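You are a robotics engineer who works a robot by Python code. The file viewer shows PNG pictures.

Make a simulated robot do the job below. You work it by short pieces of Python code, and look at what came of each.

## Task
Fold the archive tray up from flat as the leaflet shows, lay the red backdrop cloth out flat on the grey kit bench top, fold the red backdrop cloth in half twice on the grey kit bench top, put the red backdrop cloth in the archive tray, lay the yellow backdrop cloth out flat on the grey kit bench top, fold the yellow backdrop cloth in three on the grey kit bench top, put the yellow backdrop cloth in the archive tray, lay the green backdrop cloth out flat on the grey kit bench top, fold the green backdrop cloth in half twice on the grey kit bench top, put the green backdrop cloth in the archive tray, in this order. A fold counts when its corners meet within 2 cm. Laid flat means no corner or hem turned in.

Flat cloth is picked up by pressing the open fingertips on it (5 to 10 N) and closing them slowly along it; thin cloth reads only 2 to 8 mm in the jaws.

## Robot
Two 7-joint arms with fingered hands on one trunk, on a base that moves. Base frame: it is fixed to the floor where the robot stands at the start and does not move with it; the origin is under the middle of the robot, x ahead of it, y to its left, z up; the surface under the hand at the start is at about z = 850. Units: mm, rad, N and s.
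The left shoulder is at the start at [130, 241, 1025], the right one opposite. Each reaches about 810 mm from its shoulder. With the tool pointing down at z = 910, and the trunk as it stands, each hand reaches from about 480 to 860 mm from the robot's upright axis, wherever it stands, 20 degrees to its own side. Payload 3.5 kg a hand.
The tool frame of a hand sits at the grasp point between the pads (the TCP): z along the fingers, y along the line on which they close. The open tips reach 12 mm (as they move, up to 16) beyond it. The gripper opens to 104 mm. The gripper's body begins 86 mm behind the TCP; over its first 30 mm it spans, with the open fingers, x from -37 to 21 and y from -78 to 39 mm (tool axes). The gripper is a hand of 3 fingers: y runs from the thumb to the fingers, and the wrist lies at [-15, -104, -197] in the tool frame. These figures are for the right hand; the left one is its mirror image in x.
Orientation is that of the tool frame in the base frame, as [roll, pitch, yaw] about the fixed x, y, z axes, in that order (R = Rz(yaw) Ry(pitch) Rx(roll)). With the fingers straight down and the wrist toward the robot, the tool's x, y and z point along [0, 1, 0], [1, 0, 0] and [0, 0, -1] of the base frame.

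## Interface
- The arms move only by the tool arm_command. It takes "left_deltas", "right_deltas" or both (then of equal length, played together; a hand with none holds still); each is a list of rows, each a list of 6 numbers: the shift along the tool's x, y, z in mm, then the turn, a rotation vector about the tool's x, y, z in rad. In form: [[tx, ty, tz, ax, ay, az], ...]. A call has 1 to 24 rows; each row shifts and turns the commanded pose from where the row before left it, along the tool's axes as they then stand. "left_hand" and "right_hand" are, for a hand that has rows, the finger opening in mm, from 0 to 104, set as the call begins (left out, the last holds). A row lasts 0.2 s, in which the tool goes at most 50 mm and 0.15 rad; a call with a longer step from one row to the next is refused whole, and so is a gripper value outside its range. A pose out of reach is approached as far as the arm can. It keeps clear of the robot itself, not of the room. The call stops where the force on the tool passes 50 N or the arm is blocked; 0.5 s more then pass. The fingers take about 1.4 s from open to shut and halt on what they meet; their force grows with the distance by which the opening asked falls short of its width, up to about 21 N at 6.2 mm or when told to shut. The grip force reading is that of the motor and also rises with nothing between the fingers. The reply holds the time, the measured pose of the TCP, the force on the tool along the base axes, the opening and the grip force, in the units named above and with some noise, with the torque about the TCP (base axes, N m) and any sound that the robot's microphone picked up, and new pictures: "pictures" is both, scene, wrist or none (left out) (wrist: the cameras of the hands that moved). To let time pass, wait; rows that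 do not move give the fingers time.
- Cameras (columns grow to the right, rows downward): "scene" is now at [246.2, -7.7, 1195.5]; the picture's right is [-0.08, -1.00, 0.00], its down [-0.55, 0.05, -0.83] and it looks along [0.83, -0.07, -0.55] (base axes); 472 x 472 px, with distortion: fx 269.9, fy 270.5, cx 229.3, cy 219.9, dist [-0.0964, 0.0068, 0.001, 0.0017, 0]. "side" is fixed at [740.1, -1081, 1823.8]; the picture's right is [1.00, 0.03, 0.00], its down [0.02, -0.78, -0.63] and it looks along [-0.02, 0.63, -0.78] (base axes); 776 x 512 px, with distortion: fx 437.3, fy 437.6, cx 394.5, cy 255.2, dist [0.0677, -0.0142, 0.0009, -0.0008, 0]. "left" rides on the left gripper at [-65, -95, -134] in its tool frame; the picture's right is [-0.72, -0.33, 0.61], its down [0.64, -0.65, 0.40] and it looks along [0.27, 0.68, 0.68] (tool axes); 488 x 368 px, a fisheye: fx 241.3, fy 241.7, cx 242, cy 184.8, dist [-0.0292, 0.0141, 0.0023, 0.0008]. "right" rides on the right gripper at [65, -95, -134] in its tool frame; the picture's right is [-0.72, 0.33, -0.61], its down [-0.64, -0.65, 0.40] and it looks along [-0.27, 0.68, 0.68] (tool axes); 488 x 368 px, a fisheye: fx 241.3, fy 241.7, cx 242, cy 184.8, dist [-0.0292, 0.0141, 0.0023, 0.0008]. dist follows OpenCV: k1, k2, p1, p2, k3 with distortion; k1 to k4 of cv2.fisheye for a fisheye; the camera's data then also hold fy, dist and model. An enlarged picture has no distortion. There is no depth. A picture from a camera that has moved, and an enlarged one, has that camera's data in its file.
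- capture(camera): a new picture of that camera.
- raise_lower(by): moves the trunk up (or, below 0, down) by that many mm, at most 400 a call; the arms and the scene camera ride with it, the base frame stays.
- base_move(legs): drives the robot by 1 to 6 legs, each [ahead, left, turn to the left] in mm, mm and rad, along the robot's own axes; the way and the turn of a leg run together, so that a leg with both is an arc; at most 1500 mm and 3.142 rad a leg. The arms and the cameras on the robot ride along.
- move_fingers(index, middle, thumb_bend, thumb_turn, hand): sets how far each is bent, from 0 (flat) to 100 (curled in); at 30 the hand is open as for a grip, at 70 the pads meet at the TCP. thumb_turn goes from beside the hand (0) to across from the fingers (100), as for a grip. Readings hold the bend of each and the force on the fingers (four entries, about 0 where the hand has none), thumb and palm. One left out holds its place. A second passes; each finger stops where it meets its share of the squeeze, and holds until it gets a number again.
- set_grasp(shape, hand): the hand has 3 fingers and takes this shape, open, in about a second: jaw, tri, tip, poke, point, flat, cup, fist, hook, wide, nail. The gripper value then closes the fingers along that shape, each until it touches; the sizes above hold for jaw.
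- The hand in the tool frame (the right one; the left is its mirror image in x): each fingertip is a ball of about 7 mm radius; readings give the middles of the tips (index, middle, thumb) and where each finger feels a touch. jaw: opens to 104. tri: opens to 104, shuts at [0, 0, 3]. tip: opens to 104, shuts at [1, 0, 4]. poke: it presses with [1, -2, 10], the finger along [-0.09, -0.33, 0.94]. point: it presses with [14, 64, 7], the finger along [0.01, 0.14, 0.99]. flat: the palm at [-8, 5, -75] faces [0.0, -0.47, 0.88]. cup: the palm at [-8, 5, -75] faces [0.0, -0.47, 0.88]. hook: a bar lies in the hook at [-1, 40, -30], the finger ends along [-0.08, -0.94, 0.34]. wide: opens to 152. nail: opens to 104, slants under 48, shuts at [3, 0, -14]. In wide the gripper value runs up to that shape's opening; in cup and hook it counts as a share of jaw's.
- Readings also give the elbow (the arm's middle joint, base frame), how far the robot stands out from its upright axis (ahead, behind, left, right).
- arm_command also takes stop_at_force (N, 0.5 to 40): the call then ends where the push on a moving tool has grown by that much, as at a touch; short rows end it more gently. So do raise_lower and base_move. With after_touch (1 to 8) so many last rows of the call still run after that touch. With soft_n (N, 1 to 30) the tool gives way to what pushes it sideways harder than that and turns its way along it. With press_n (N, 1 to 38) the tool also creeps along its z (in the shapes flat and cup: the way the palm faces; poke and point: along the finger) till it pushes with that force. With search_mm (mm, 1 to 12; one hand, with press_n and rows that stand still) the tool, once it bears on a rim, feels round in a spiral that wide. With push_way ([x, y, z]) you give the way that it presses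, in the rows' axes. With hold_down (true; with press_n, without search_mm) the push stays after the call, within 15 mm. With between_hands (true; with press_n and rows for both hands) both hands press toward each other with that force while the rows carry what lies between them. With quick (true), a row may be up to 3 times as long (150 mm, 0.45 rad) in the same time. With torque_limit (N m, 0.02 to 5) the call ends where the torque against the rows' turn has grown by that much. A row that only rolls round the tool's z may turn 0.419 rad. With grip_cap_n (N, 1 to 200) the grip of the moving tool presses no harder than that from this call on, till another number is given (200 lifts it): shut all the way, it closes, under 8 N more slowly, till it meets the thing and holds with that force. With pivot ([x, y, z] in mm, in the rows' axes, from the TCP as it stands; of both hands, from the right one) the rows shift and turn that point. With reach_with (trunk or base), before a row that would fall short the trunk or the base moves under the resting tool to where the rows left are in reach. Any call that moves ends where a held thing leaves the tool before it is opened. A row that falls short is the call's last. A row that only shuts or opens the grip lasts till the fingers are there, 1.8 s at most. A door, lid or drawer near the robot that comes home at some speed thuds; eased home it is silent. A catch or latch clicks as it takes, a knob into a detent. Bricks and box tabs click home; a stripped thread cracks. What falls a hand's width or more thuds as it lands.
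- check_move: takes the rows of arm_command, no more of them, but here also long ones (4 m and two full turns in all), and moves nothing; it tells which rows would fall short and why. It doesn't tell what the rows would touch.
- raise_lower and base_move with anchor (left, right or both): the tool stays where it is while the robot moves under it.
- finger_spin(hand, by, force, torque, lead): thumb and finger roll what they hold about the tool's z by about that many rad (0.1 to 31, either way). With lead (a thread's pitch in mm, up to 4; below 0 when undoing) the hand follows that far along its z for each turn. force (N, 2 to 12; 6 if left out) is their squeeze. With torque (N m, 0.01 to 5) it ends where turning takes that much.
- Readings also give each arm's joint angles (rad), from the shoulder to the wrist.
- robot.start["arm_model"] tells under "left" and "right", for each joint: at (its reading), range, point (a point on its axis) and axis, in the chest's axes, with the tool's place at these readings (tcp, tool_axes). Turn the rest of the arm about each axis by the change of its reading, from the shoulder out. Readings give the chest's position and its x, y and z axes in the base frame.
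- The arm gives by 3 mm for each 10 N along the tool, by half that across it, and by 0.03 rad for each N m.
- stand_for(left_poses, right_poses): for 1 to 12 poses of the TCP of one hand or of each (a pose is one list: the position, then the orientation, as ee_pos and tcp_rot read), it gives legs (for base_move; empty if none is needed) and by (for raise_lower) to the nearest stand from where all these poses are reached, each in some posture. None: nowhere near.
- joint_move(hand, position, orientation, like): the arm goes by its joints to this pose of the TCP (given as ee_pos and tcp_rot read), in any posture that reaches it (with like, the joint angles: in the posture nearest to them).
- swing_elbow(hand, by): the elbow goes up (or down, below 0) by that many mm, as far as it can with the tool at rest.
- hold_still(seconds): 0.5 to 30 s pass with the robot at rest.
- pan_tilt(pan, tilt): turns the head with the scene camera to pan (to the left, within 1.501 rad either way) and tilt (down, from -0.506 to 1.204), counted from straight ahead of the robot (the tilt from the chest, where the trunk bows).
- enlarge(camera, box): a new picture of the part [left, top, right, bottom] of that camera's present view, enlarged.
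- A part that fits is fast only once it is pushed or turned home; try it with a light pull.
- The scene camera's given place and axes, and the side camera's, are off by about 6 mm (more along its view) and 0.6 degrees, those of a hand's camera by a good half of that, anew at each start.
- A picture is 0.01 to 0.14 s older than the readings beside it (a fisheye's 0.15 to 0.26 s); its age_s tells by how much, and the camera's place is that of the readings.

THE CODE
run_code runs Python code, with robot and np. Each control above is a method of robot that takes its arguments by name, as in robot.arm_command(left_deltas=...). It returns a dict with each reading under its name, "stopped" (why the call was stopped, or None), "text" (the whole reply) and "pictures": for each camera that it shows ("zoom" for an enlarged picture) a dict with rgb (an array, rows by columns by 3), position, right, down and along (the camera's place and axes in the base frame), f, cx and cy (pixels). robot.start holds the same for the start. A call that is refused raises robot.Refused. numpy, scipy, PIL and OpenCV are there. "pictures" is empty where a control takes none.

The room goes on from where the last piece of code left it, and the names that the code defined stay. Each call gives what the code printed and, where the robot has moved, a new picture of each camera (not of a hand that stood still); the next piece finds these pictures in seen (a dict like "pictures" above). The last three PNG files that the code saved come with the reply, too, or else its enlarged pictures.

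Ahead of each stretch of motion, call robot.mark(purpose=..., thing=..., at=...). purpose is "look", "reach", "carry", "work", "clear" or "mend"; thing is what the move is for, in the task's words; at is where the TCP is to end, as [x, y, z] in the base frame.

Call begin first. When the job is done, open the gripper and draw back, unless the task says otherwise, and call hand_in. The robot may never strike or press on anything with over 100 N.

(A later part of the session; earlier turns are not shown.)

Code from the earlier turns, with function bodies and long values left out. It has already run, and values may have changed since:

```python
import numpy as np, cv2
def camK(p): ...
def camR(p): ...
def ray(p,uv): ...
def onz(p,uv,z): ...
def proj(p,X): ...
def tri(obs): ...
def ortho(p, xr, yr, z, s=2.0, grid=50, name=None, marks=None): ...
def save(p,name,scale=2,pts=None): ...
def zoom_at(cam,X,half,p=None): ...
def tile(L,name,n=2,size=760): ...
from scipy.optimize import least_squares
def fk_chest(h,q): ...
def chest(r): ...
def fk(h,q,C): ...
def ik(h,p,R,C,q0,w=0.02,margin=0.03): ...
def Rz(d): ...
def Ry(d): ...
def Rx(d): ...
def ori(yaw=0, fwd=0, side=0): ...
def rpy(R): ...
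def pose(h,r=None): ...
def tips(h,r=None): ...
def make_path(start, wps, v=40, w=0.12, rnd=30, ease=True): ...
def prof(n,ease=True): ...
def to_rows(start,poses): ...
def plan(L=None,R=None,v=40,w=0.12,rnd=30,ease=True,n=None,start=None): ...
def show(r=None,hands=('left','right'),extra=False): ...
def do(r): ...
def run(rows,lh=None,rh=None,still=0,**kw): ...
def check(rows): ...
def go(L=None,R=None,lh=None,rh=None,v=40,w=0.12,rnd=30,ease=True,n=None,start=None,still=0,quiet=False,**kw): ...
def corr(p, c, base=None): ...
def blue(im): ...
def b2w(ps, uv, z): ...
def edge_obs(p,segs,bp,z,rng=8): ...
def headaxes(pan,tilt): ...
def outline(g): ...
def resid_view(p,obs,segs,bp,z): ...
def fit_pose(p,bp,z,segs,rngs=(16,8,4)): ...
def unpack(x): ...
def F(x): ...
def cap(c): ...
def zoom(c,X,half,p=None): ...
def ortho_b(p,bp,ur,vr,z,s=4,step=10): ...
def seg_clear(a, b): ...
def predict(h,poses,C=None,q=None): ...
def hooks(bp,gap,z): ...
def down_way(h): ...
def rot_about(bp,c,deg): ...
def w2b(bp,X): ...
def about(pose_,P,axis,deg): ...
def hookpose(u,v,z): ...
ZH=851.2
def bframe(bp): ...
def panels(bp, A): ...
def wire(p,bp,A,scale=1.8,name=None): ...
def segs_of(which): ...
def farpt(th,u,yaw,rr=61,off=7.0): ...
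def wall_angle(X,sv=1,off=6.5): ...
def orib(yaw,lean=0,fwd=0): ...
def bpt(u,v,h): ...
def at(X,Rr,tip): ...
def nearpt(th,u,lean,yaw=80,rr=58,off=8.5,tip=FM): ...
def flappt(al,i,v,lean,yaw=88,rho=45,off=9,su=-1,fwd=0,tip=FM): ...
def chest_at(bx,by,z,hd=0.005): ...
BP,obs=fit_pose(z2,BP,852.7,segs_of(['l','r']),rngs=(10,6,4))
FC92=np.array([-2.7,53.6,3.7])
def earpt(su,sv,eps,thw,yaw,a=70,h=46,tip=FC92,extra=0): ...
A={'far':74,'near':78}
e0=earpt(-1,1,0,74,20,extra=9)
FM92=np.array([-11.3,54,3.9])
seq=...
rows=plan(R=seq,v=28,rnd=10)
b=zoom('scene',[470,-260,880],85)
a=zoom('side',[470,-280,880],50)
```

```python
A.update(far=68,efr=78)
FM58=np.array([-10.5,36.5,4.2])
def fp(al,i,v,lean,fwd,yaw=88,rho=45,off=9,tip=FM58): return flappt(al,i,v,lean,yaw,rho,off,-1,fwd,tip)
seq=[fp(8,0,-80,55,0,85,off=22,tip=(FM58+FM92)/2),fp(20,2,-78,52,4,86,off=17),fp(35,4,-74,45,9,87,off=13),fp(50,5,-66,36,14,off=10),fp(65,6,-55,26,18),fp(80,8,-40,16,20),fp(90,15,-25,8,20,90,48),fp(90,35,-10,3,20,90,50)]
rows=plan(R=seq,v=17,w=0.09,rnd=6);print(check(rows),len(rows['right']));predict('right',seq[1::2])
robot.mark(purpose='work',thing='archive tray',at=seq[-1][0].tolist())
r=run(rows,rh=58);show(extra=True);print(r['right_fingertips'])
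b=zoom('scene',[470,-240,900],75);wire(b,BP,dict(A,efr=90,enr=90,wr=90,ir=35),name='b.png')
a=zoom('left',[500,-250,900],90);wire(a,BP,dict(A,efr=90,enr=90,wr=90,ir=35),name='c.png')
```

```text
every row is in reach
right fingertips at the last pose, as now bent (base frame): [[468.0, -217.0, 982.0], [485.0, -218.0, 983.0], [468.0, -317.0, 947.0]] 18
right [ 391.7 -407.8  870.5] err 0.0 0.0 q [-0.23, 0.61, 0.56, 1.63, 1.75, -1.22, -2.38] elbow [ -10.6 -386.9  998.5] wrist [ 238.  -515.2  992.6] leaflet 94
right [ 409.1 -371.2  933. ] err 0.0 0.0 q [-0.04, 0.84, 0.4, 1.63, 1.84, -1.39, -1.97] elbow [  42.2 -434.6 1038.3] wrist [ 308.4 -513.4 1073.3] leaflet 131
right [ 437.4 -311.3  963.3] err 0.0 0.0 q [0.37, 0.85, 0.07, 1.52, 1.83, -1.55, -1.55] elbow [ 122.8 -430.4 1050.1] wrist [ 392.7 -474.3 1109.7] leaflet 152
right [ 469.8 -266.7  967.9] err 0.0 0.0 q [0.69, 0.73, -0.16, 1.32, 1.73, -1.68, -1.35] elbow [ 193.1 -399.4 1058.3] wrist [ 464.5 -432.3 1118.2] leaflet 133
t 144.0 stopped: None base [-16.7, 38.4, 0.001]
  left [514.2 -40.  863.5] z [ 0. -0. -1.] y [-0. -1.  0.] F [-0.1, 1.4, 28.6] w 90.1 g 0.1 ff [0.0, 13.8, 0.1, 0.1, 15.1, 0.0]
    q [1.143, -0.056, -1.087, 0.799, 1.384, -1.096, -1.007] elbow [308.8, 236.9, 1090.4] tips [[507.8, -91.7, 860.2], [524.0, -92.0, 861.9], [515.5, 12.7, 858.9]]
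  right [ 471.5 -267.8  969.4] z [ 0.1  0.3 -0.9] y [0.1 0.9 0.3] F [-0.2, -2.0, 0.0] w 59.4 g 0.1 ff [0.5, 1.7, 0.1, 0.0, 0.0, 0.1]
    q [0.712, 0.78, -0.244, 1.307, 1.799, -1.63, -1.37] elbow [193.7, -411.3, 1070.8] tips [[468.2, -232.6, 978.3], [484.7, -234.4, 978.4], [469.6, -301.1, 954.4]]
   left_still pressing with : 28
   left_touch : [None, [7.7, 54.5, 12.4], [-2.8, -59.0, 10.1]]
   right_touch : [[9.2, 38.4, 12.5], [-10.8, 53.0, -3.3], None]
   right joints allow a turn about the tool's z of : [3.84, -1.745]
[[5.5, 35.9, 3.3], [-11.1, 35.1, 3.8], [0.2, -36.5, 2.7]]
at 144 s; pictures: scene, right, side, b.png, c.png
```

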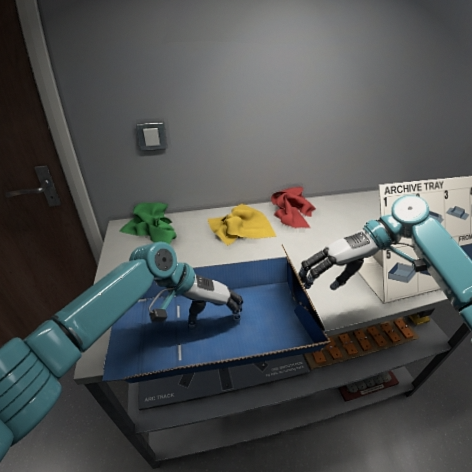

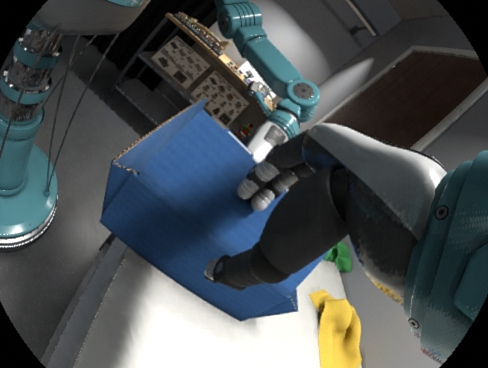

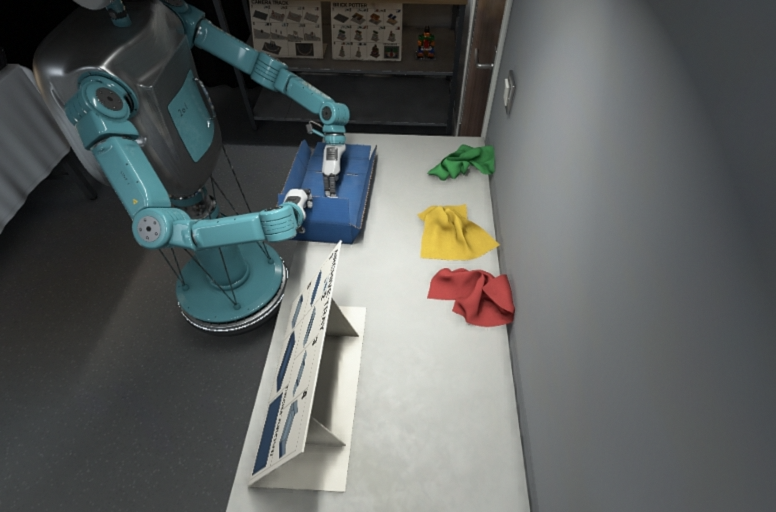

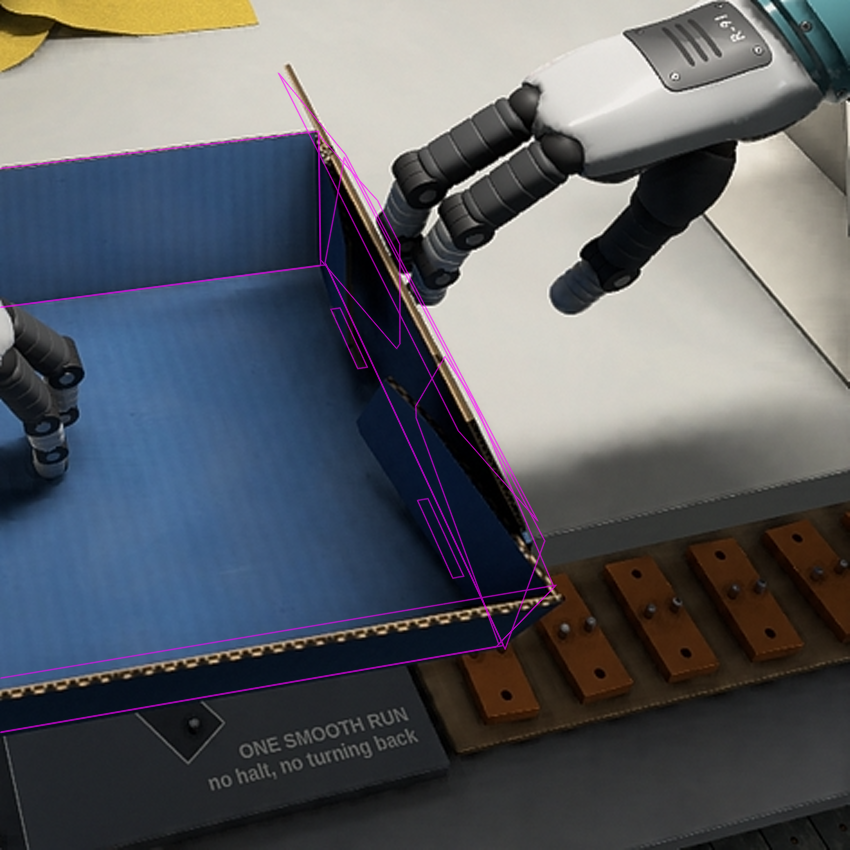

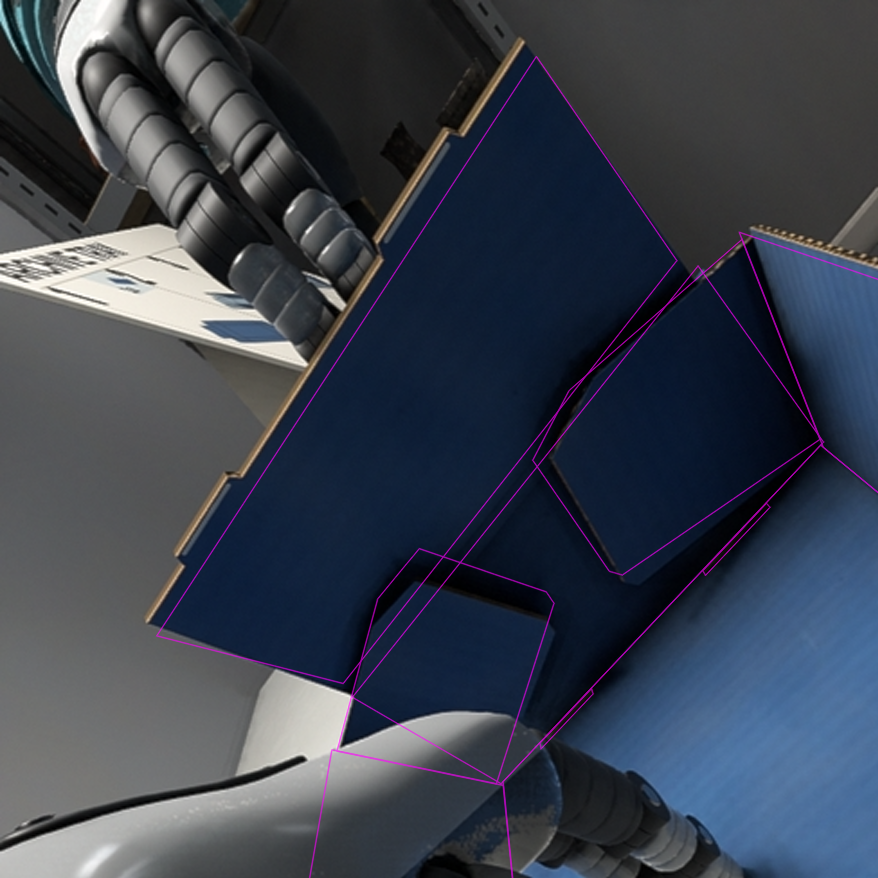

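```python
def fitA(obs,A0,keys,bp=None,scale=1.8):
    bp=BP if bp is None else bp
    def f(x):
        P=panels(bp,dict(A0,**dict(zip(keys,x))))
        return np.concatenate([proj(p,P[k][j])[0]-((np.array(uv)+.5)/scale-.5) for p,uv,k,j in obs])
    s=least_squares(f,[A0.get(k,0) for k in keys],loss='soft_l1');print(dict(zip(keys,np.round(s.x,1).tolist())),np.round(s.fun,1));return dict(A0,**dict(zip(keys,s.x)))
obs=[(b,(470,421),'ir',2),(b,(289,66),'ir',1),(a,(521,41),'ir',2),(a,(148,622),'ir',1),(b,(528,544),'wr',2),(b,(388,378),'enr',3),(a,(551,457),'enr',3),(b,(562,598),'near',2),(a,(416,582),'efr',3),(b,(318,132),'far',2)]
A1=fitA(obs,dict(A,efr=95,enr=95,wr=95,ir=20),['wr','ir','enr','near','efr','far'])
c=zoom('right',[480,-255,900],110);d=zoom('side',[500,-250,900],36)
tile([wire(b,BP,A1),wire(a,BP,A1),wire(c,BP,A1),wire(d,BP,A1)],'a.png',2,850)
```

```text
{'wr': 92.1, 'ir': 27.0, 'enr': 107.5, 'near': 73.1, 'efr': 104.4, 'far': 68.0} [ 0.   0.4 -1.2 -0.4  0.2 -1.4 -1.5  0.4  5.2 -1.4 -0.6 -0.  -1.3 -0.4 -0.9 -0.3  0.1  0.   0.1 -0.7]
at 144 s; pictures: a.png
```

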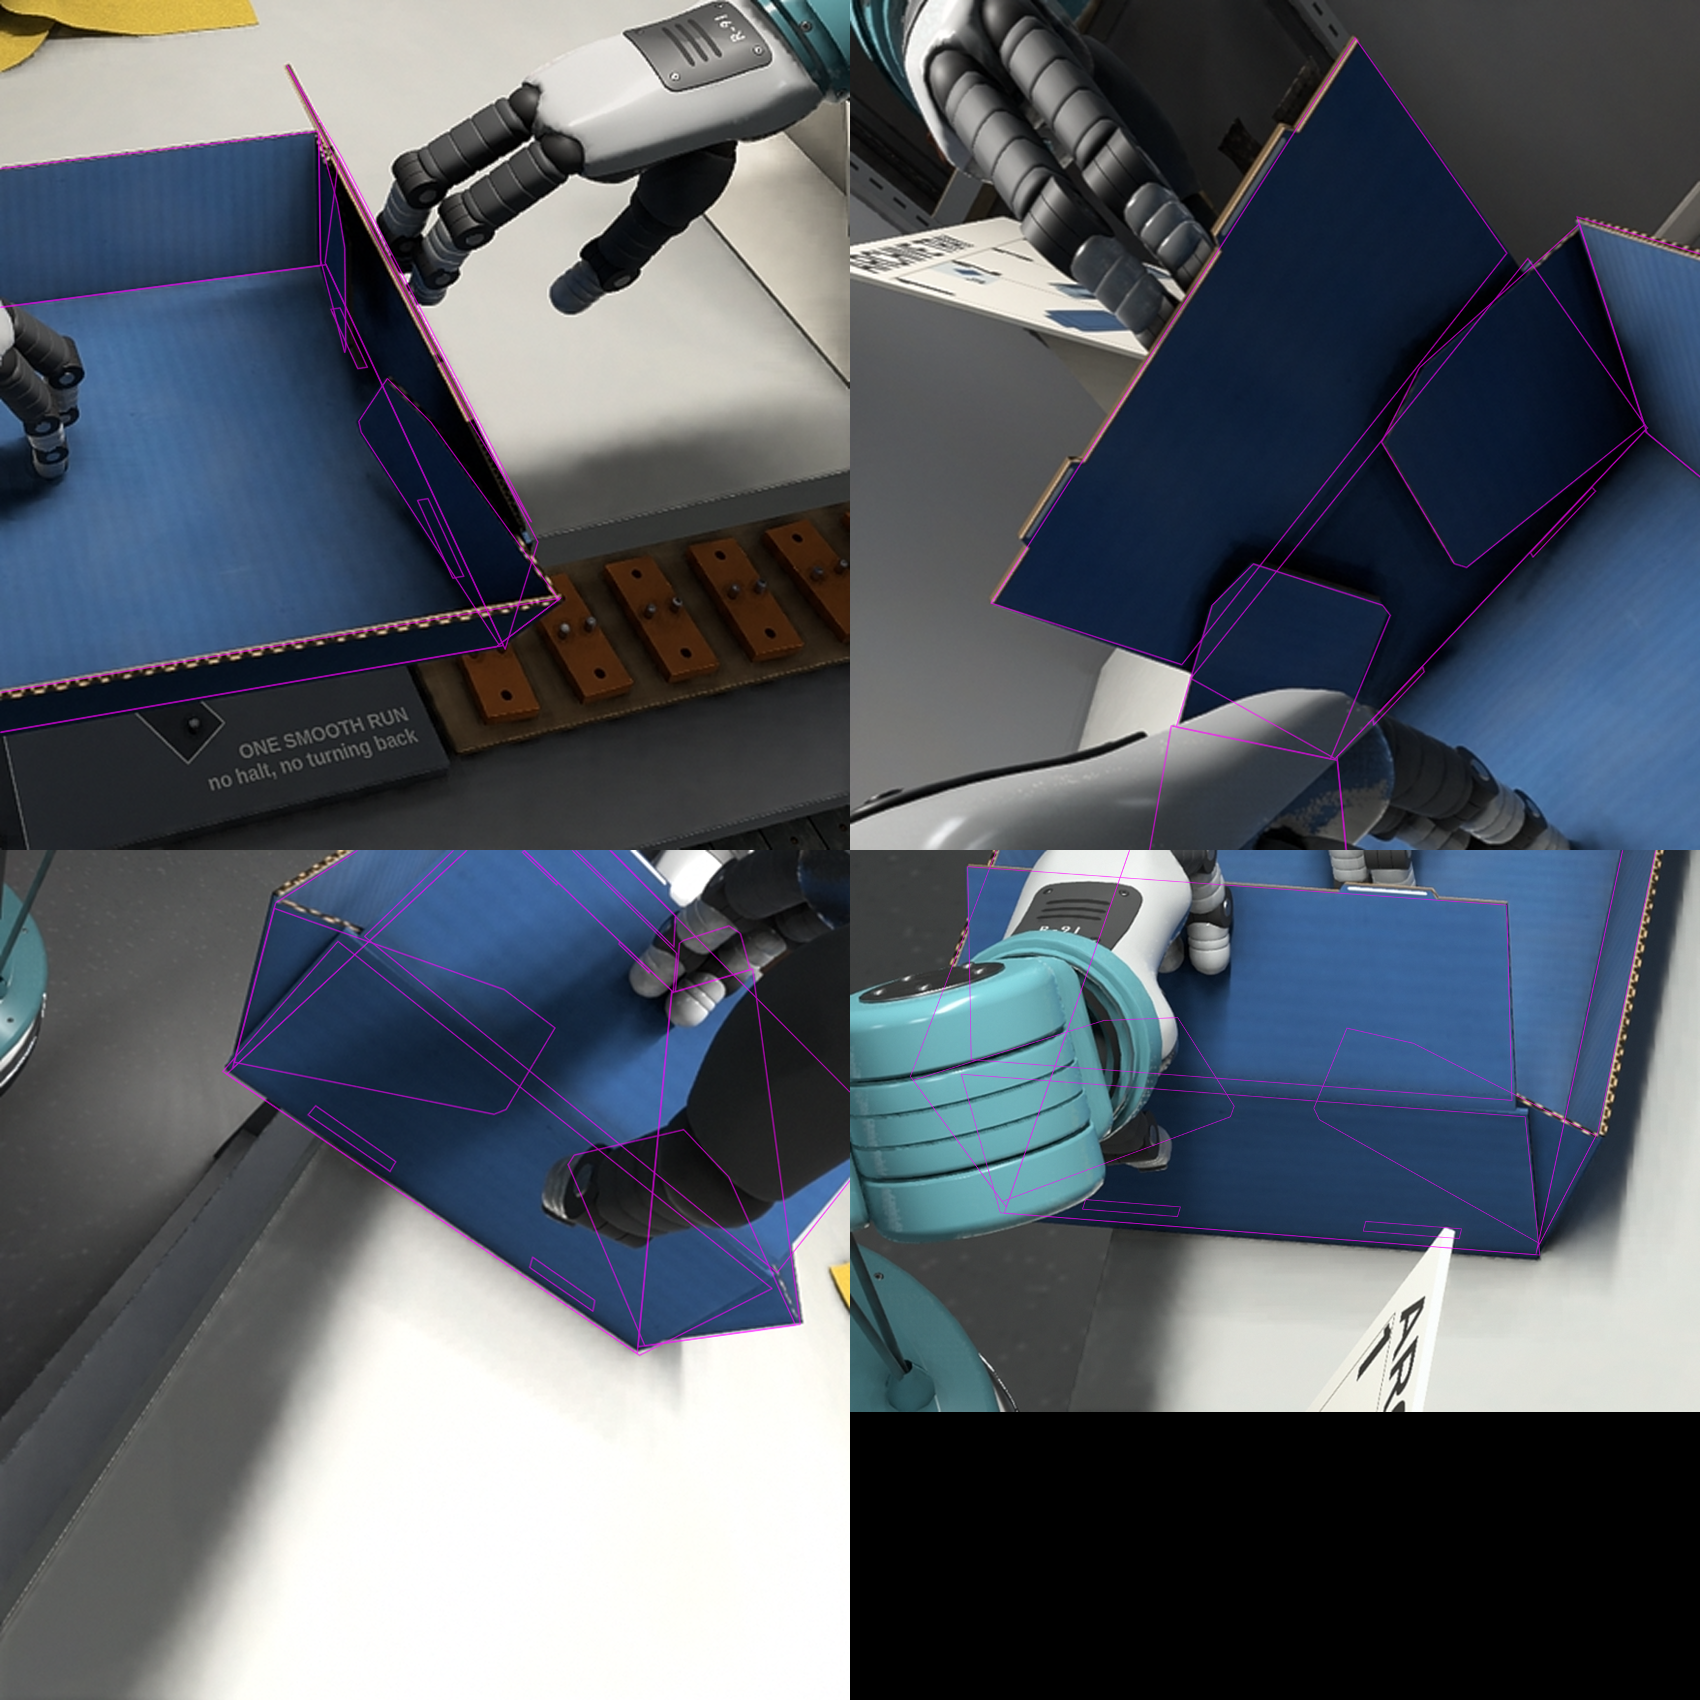

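```python
seq=[fp(90,50,-5,2,20,90,54),fp(90,65,-3,0,20,90,55),fp(90,80,0,0,20,90,54),fp(90,92,0,0,20,90,53)]
r=go(R=seq,v=10,rnd=3);print(w2b(BP,tips('right')),tips('right')[:,2]-ZH)
b=zoom('scene',[470,-240,900],65);a=zoom('left',[500,-250,900],85);c=zoom('right',[480,-255,900],110);d=zoom('side',[500,-250,900],36)
A2=dict(A,efr=95,enr=95,wr=90,ir=90,far=82,near=82)
tile([wire(b,BP,A2),wire(a,BP,A2),wire(c,BP,A2),wire(d,BP,A2)],'a.png',2,850)
```

```text
t 146.2 stopped: None base [-16.8, 38.4, 0.001]
  right [ 481.4 -233.6  934.4] z [ 0.   0.4 -0.9] y [0.1 0.9 0.4] F [-1.8, -3.4, 13.8] w 61.4 g 0.1 ff [5.7, 8.8, 0.0, 0.0, 0.1, 0.0]
   left_still pressing with : 28
   left_touch : [None, [7.1, 54.5, 12.3], [-3.1, -59.1, 10.3]]
   right_touch : [[9.8, 40.4, 11.9], [-8.1, 35.5, 10.3], None]
   right joints allow a turn about the tool's z of : [4.014, -1.745]
[[ -95.3  -17.8]
 [ -95.7   -0.9]
 [-166.2  -10.7]] [93.8 93.4 66.4]
at 146 s; pictures: scene, right, side, a.png
```

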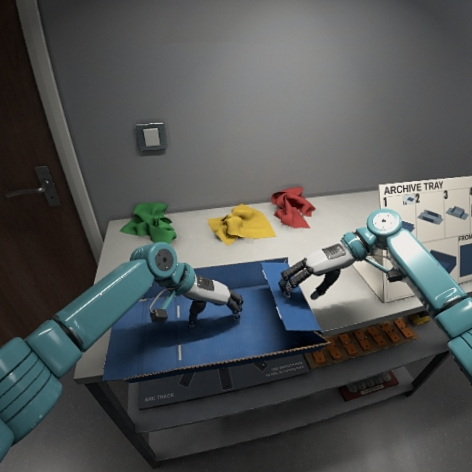

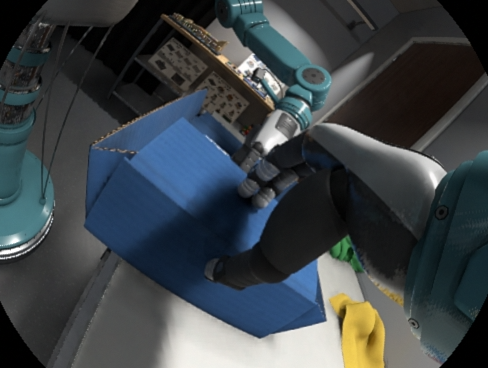

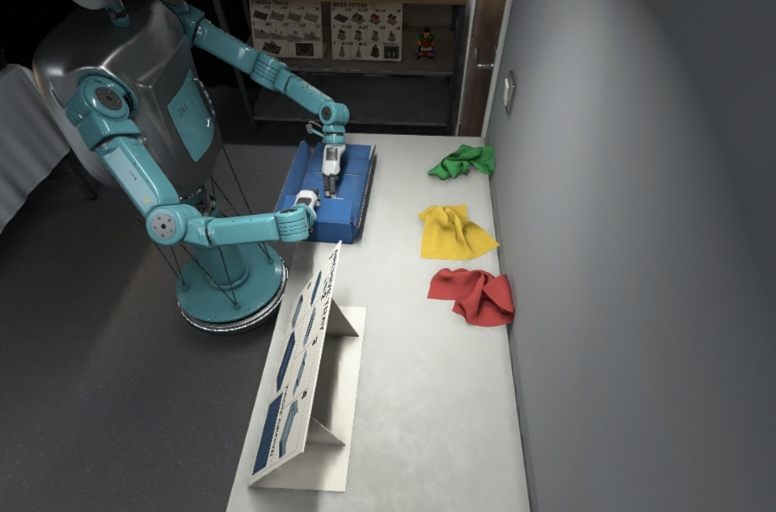

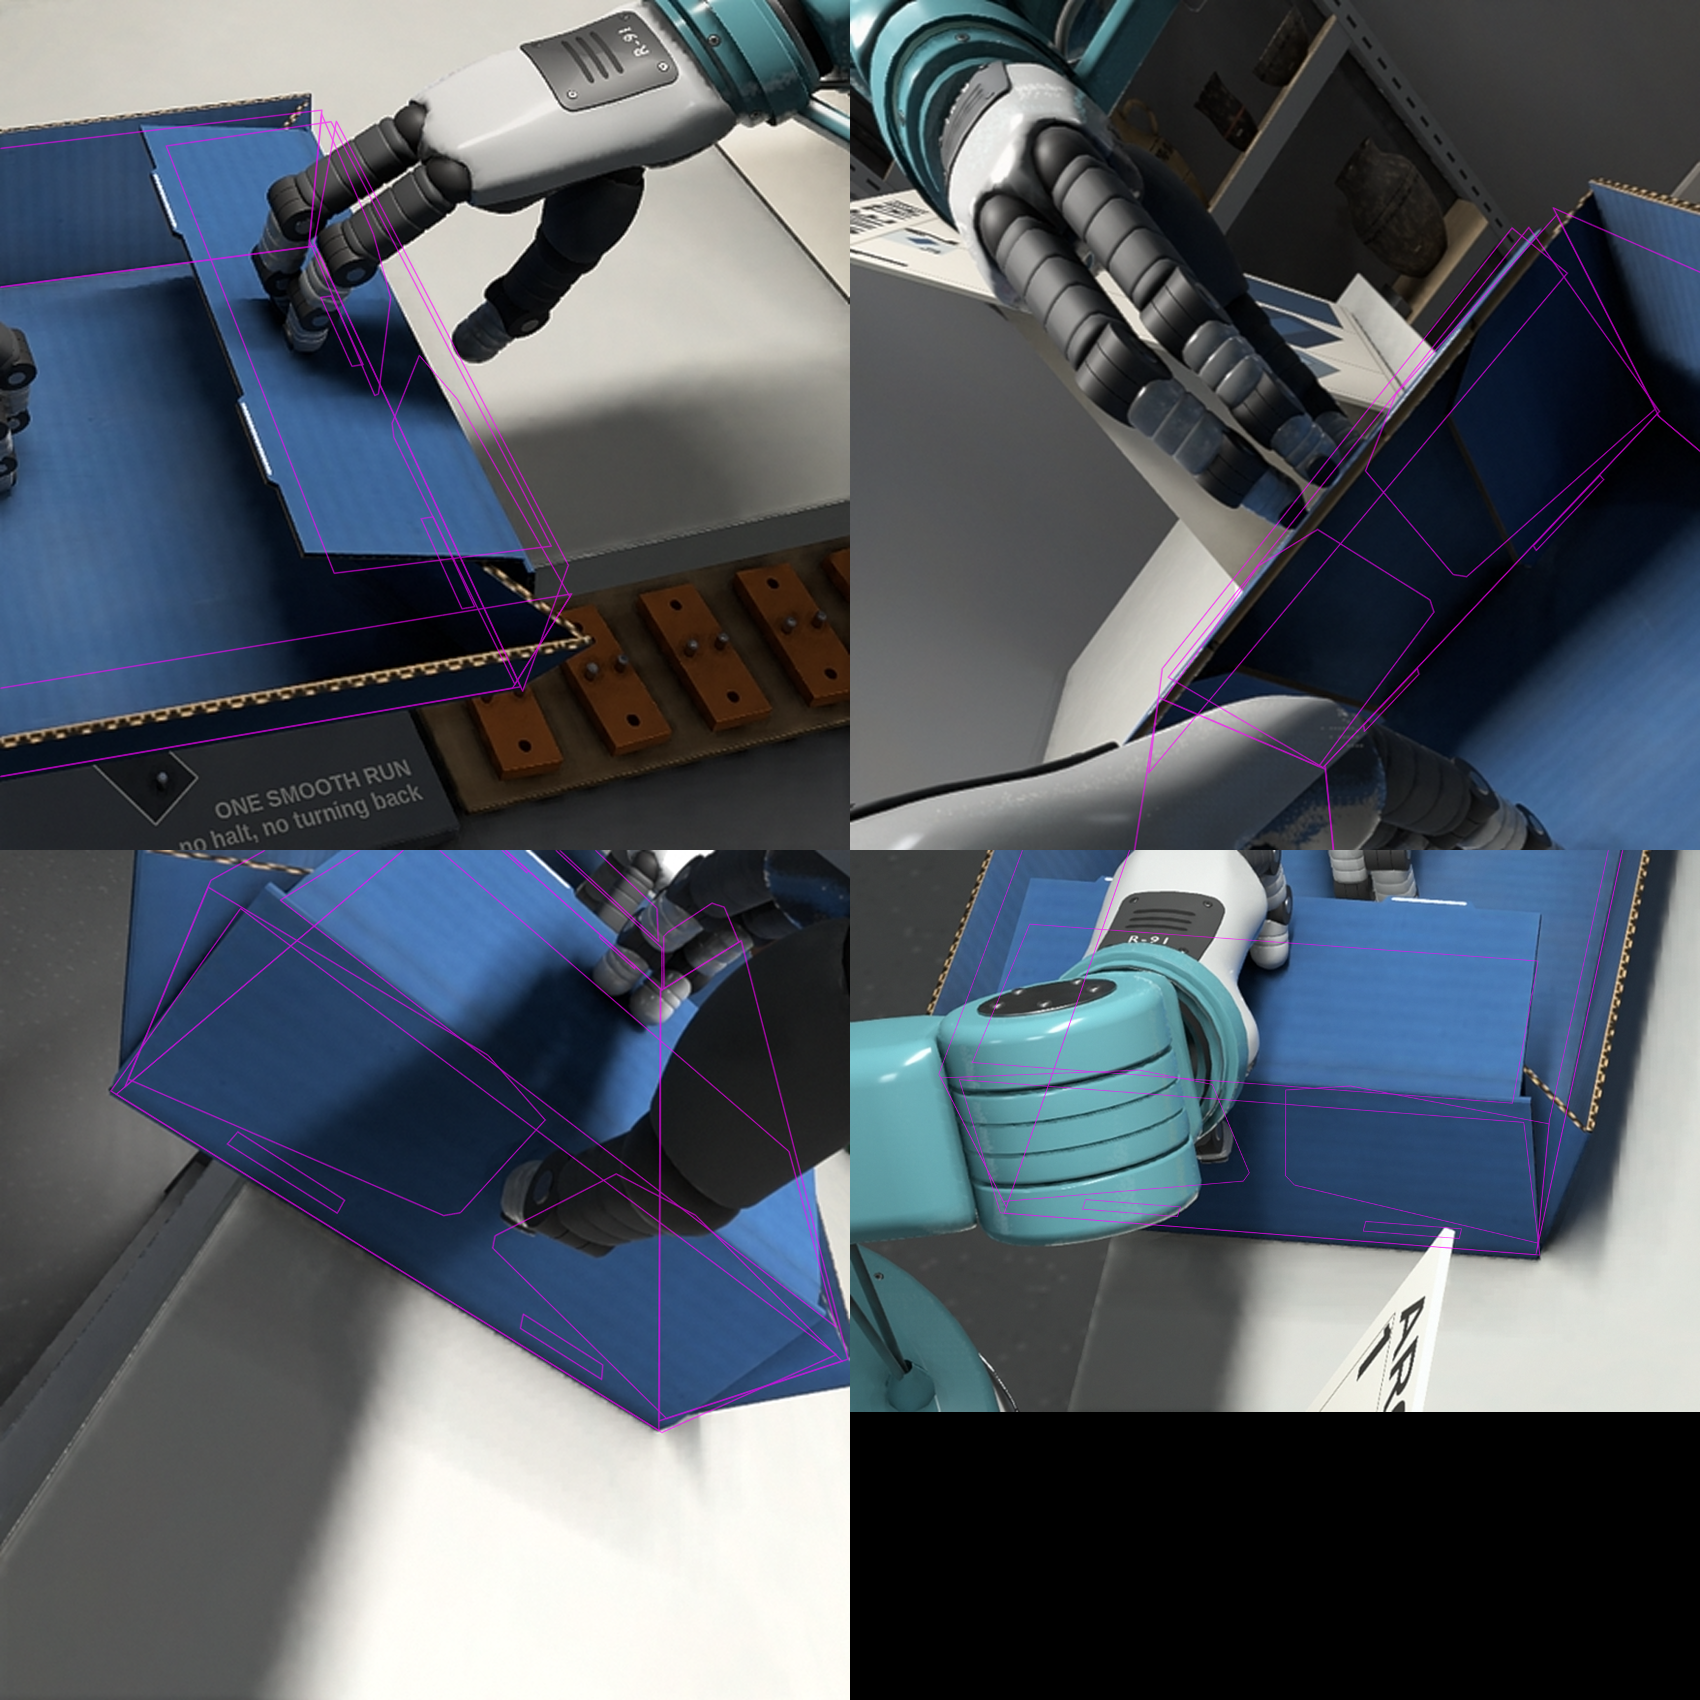

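```python
obs=[(b,(303,554),'ir',2),(b,(141,128),'ir',1),(b,(533,570),'wr',2),(b,(590,641),'near',2),(b,(310,95),'far',2),(d,(1117,409),'wr',1),(d,(1135,104),'ir',1),(a,(682,563),'enr',4)]
A2=fitA(obs,dict(A,efr=125,enr=125,wr=98,ir=75,far=70,near=70),['wr','ir','enr','near','far'])
a2=dict(a);a2['rgb']=np.clip((a['rgb']/255.)**0.5*255,0,255).astype(np.uint8)
tile([wire(b,BP,A2),wire(a2,BP,A2),wire(c,BP,A2),wire(d,BP,A2)],'a.png',2,850)
P=panels(BP,A2);print({k:np.c_[w2b(BP,P[k]),P[k][:,2]-ZH] for k in ('wr','ir','enr','efr')})
```

```text
{'wr': 99.9, 'ir': 69.0, 'enr': 129.6, 'near': 70.4, 'far': 71.8} [ 0.7  0.2  0.  -1.2 -1.7  1.6  0.4  1.   0.1 -0.1 -0.1 -0.6 -0.5  1.3 -0.   9. ]
{'wr': array([[-153. ,  103. ,    0. ],
       [-140.4,  103. ,   72.4],
       [-140.4, -103. ,   72.4],
       [-153. , -103. ,    0. ]]), 'ir': array([[-135.8,   98.5,   77.1],
       [ -65.9,   96. ,   90.8],
       [ -65.9,  -96. ,   90.8],
       [-135.8,  -98.5,   77.1]]), 'enr': array([[-150. , -102.6,    3.1],
       [-150. , -125.3,   66.9],
       [-103.5,  -70.7,   81. ],
       [ -88.2,  -49.7,   77.4],
       [ -88.2,  -33.6,   32.1],
       [ -90.4,  -34.8,   27.3]]), 'efr': array([[-150. ,  102.5,    3.1],
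       [-150. ,  123.7,   67.4],
       [-108.1,   65.3,   81.4],
       [ -94.4,   43.3,   77.5],
       [ -94.4,   28.4,   31.9],
       [ -96.4,   29.8,   27.1]])}
at 146 s; pictures: a.png
```

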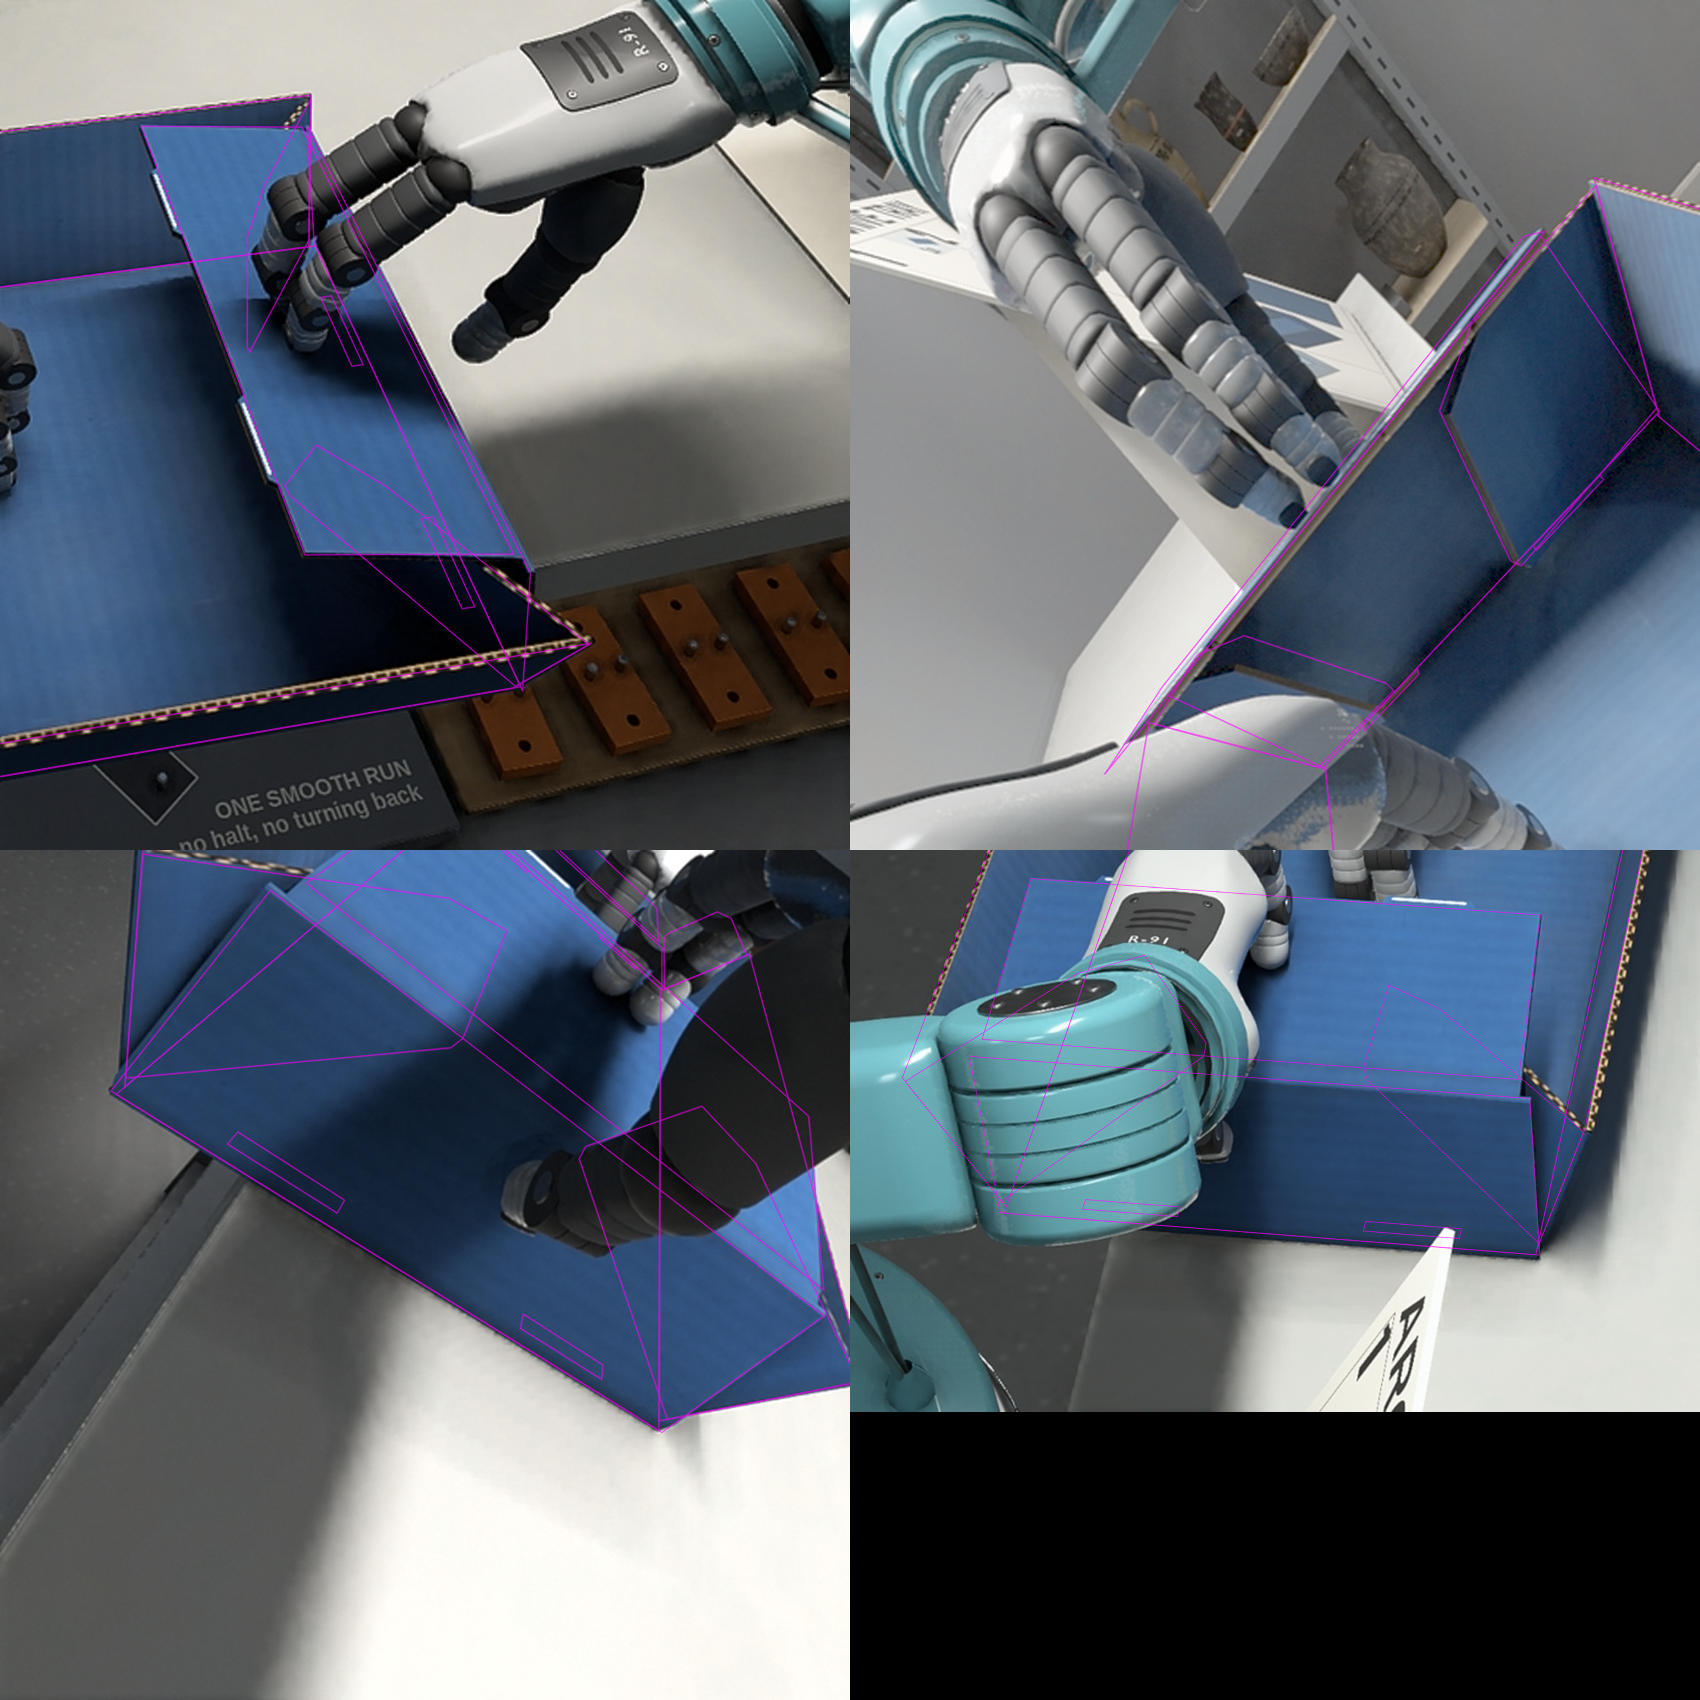

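```python
robot.mark(purpose='mend',thing='archive tray',at=[481,-252,935])
FM46=np.array([-10.8,29.5,4.0])
def fpos(s,h,fwd,tip,v=0,su=-1): return at(bpt(su*(153-s),v,h),orib(-su*90,0,fwd),tip)
cmd=fp(90,92,0,0,20,90,53)
r=go(R=[fpos(52,91,22,(FM46+FM58)/2),fpos(46,92.5,24,FM46)],rh=46,v=4,rnd=1,start={'right':cmd},still=2);print(w2b(BP,tips('right')),tips('right')[:,2]-ZH,r['right_fingertips'])
def gam(p,g=0.55):
    q=dict(p);q['rgb']=np.clip((p['rgb']/255.)**g*255,0,255).astype(np.uint8);return q
def look4(A_,X=[490,-250,900],name='a.png',cams=('scene','left','right','side'),hs=(65,85,110,36)):
    Z=[zoom(c,X,h) for c,h in zip(cams,hs)]
    tile([wire(gam(z,0.7),BP,A_) for z in Z],name,2,850);return Z
A3=dict(A2,wr=90,ir=82,efr=128,enr=128)
Z=look4(A3)
```

```text
t 147.7 stopped: None base [-16.7, 38.3, 0.001]
  right [ 479.9 -238.   937. ] z [ 0.   0.4 -0.9] y [0.1 0.9 0.4] F [-0.4, -3.1, 3.5] w 44.5 g 0.1 ff [2.1, 1.5, 0.0, 0.0, 0.0, 0.1]
   left_mean force : [0.47, 0.14, 27.77]
   left_still pressing with : 28
   left_touch : [None, [6.4, 52.7, 11.5], [-4.3, -60.7, 9.2]]
   right_mean force : [-0.28, -0.63, 3.9]
   right_touch : [[9.6, 32.5, 12.3], [-7.7, 27.5, 12.0], None]
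   right joints allow a turn about the tool's z of : [4.014, -1.745]
[[-106.6  -17.7]
 [-108.3   -0.2]
 [-163.4  -12.1]] [95.1 94.8 70.7] [[5.7, 30.7, 3.6], [-11.8, 29.1, 3.3], [0.0, -31.1, 2.5]]
at 148 s; pictures: scene, right, side, a.png
```

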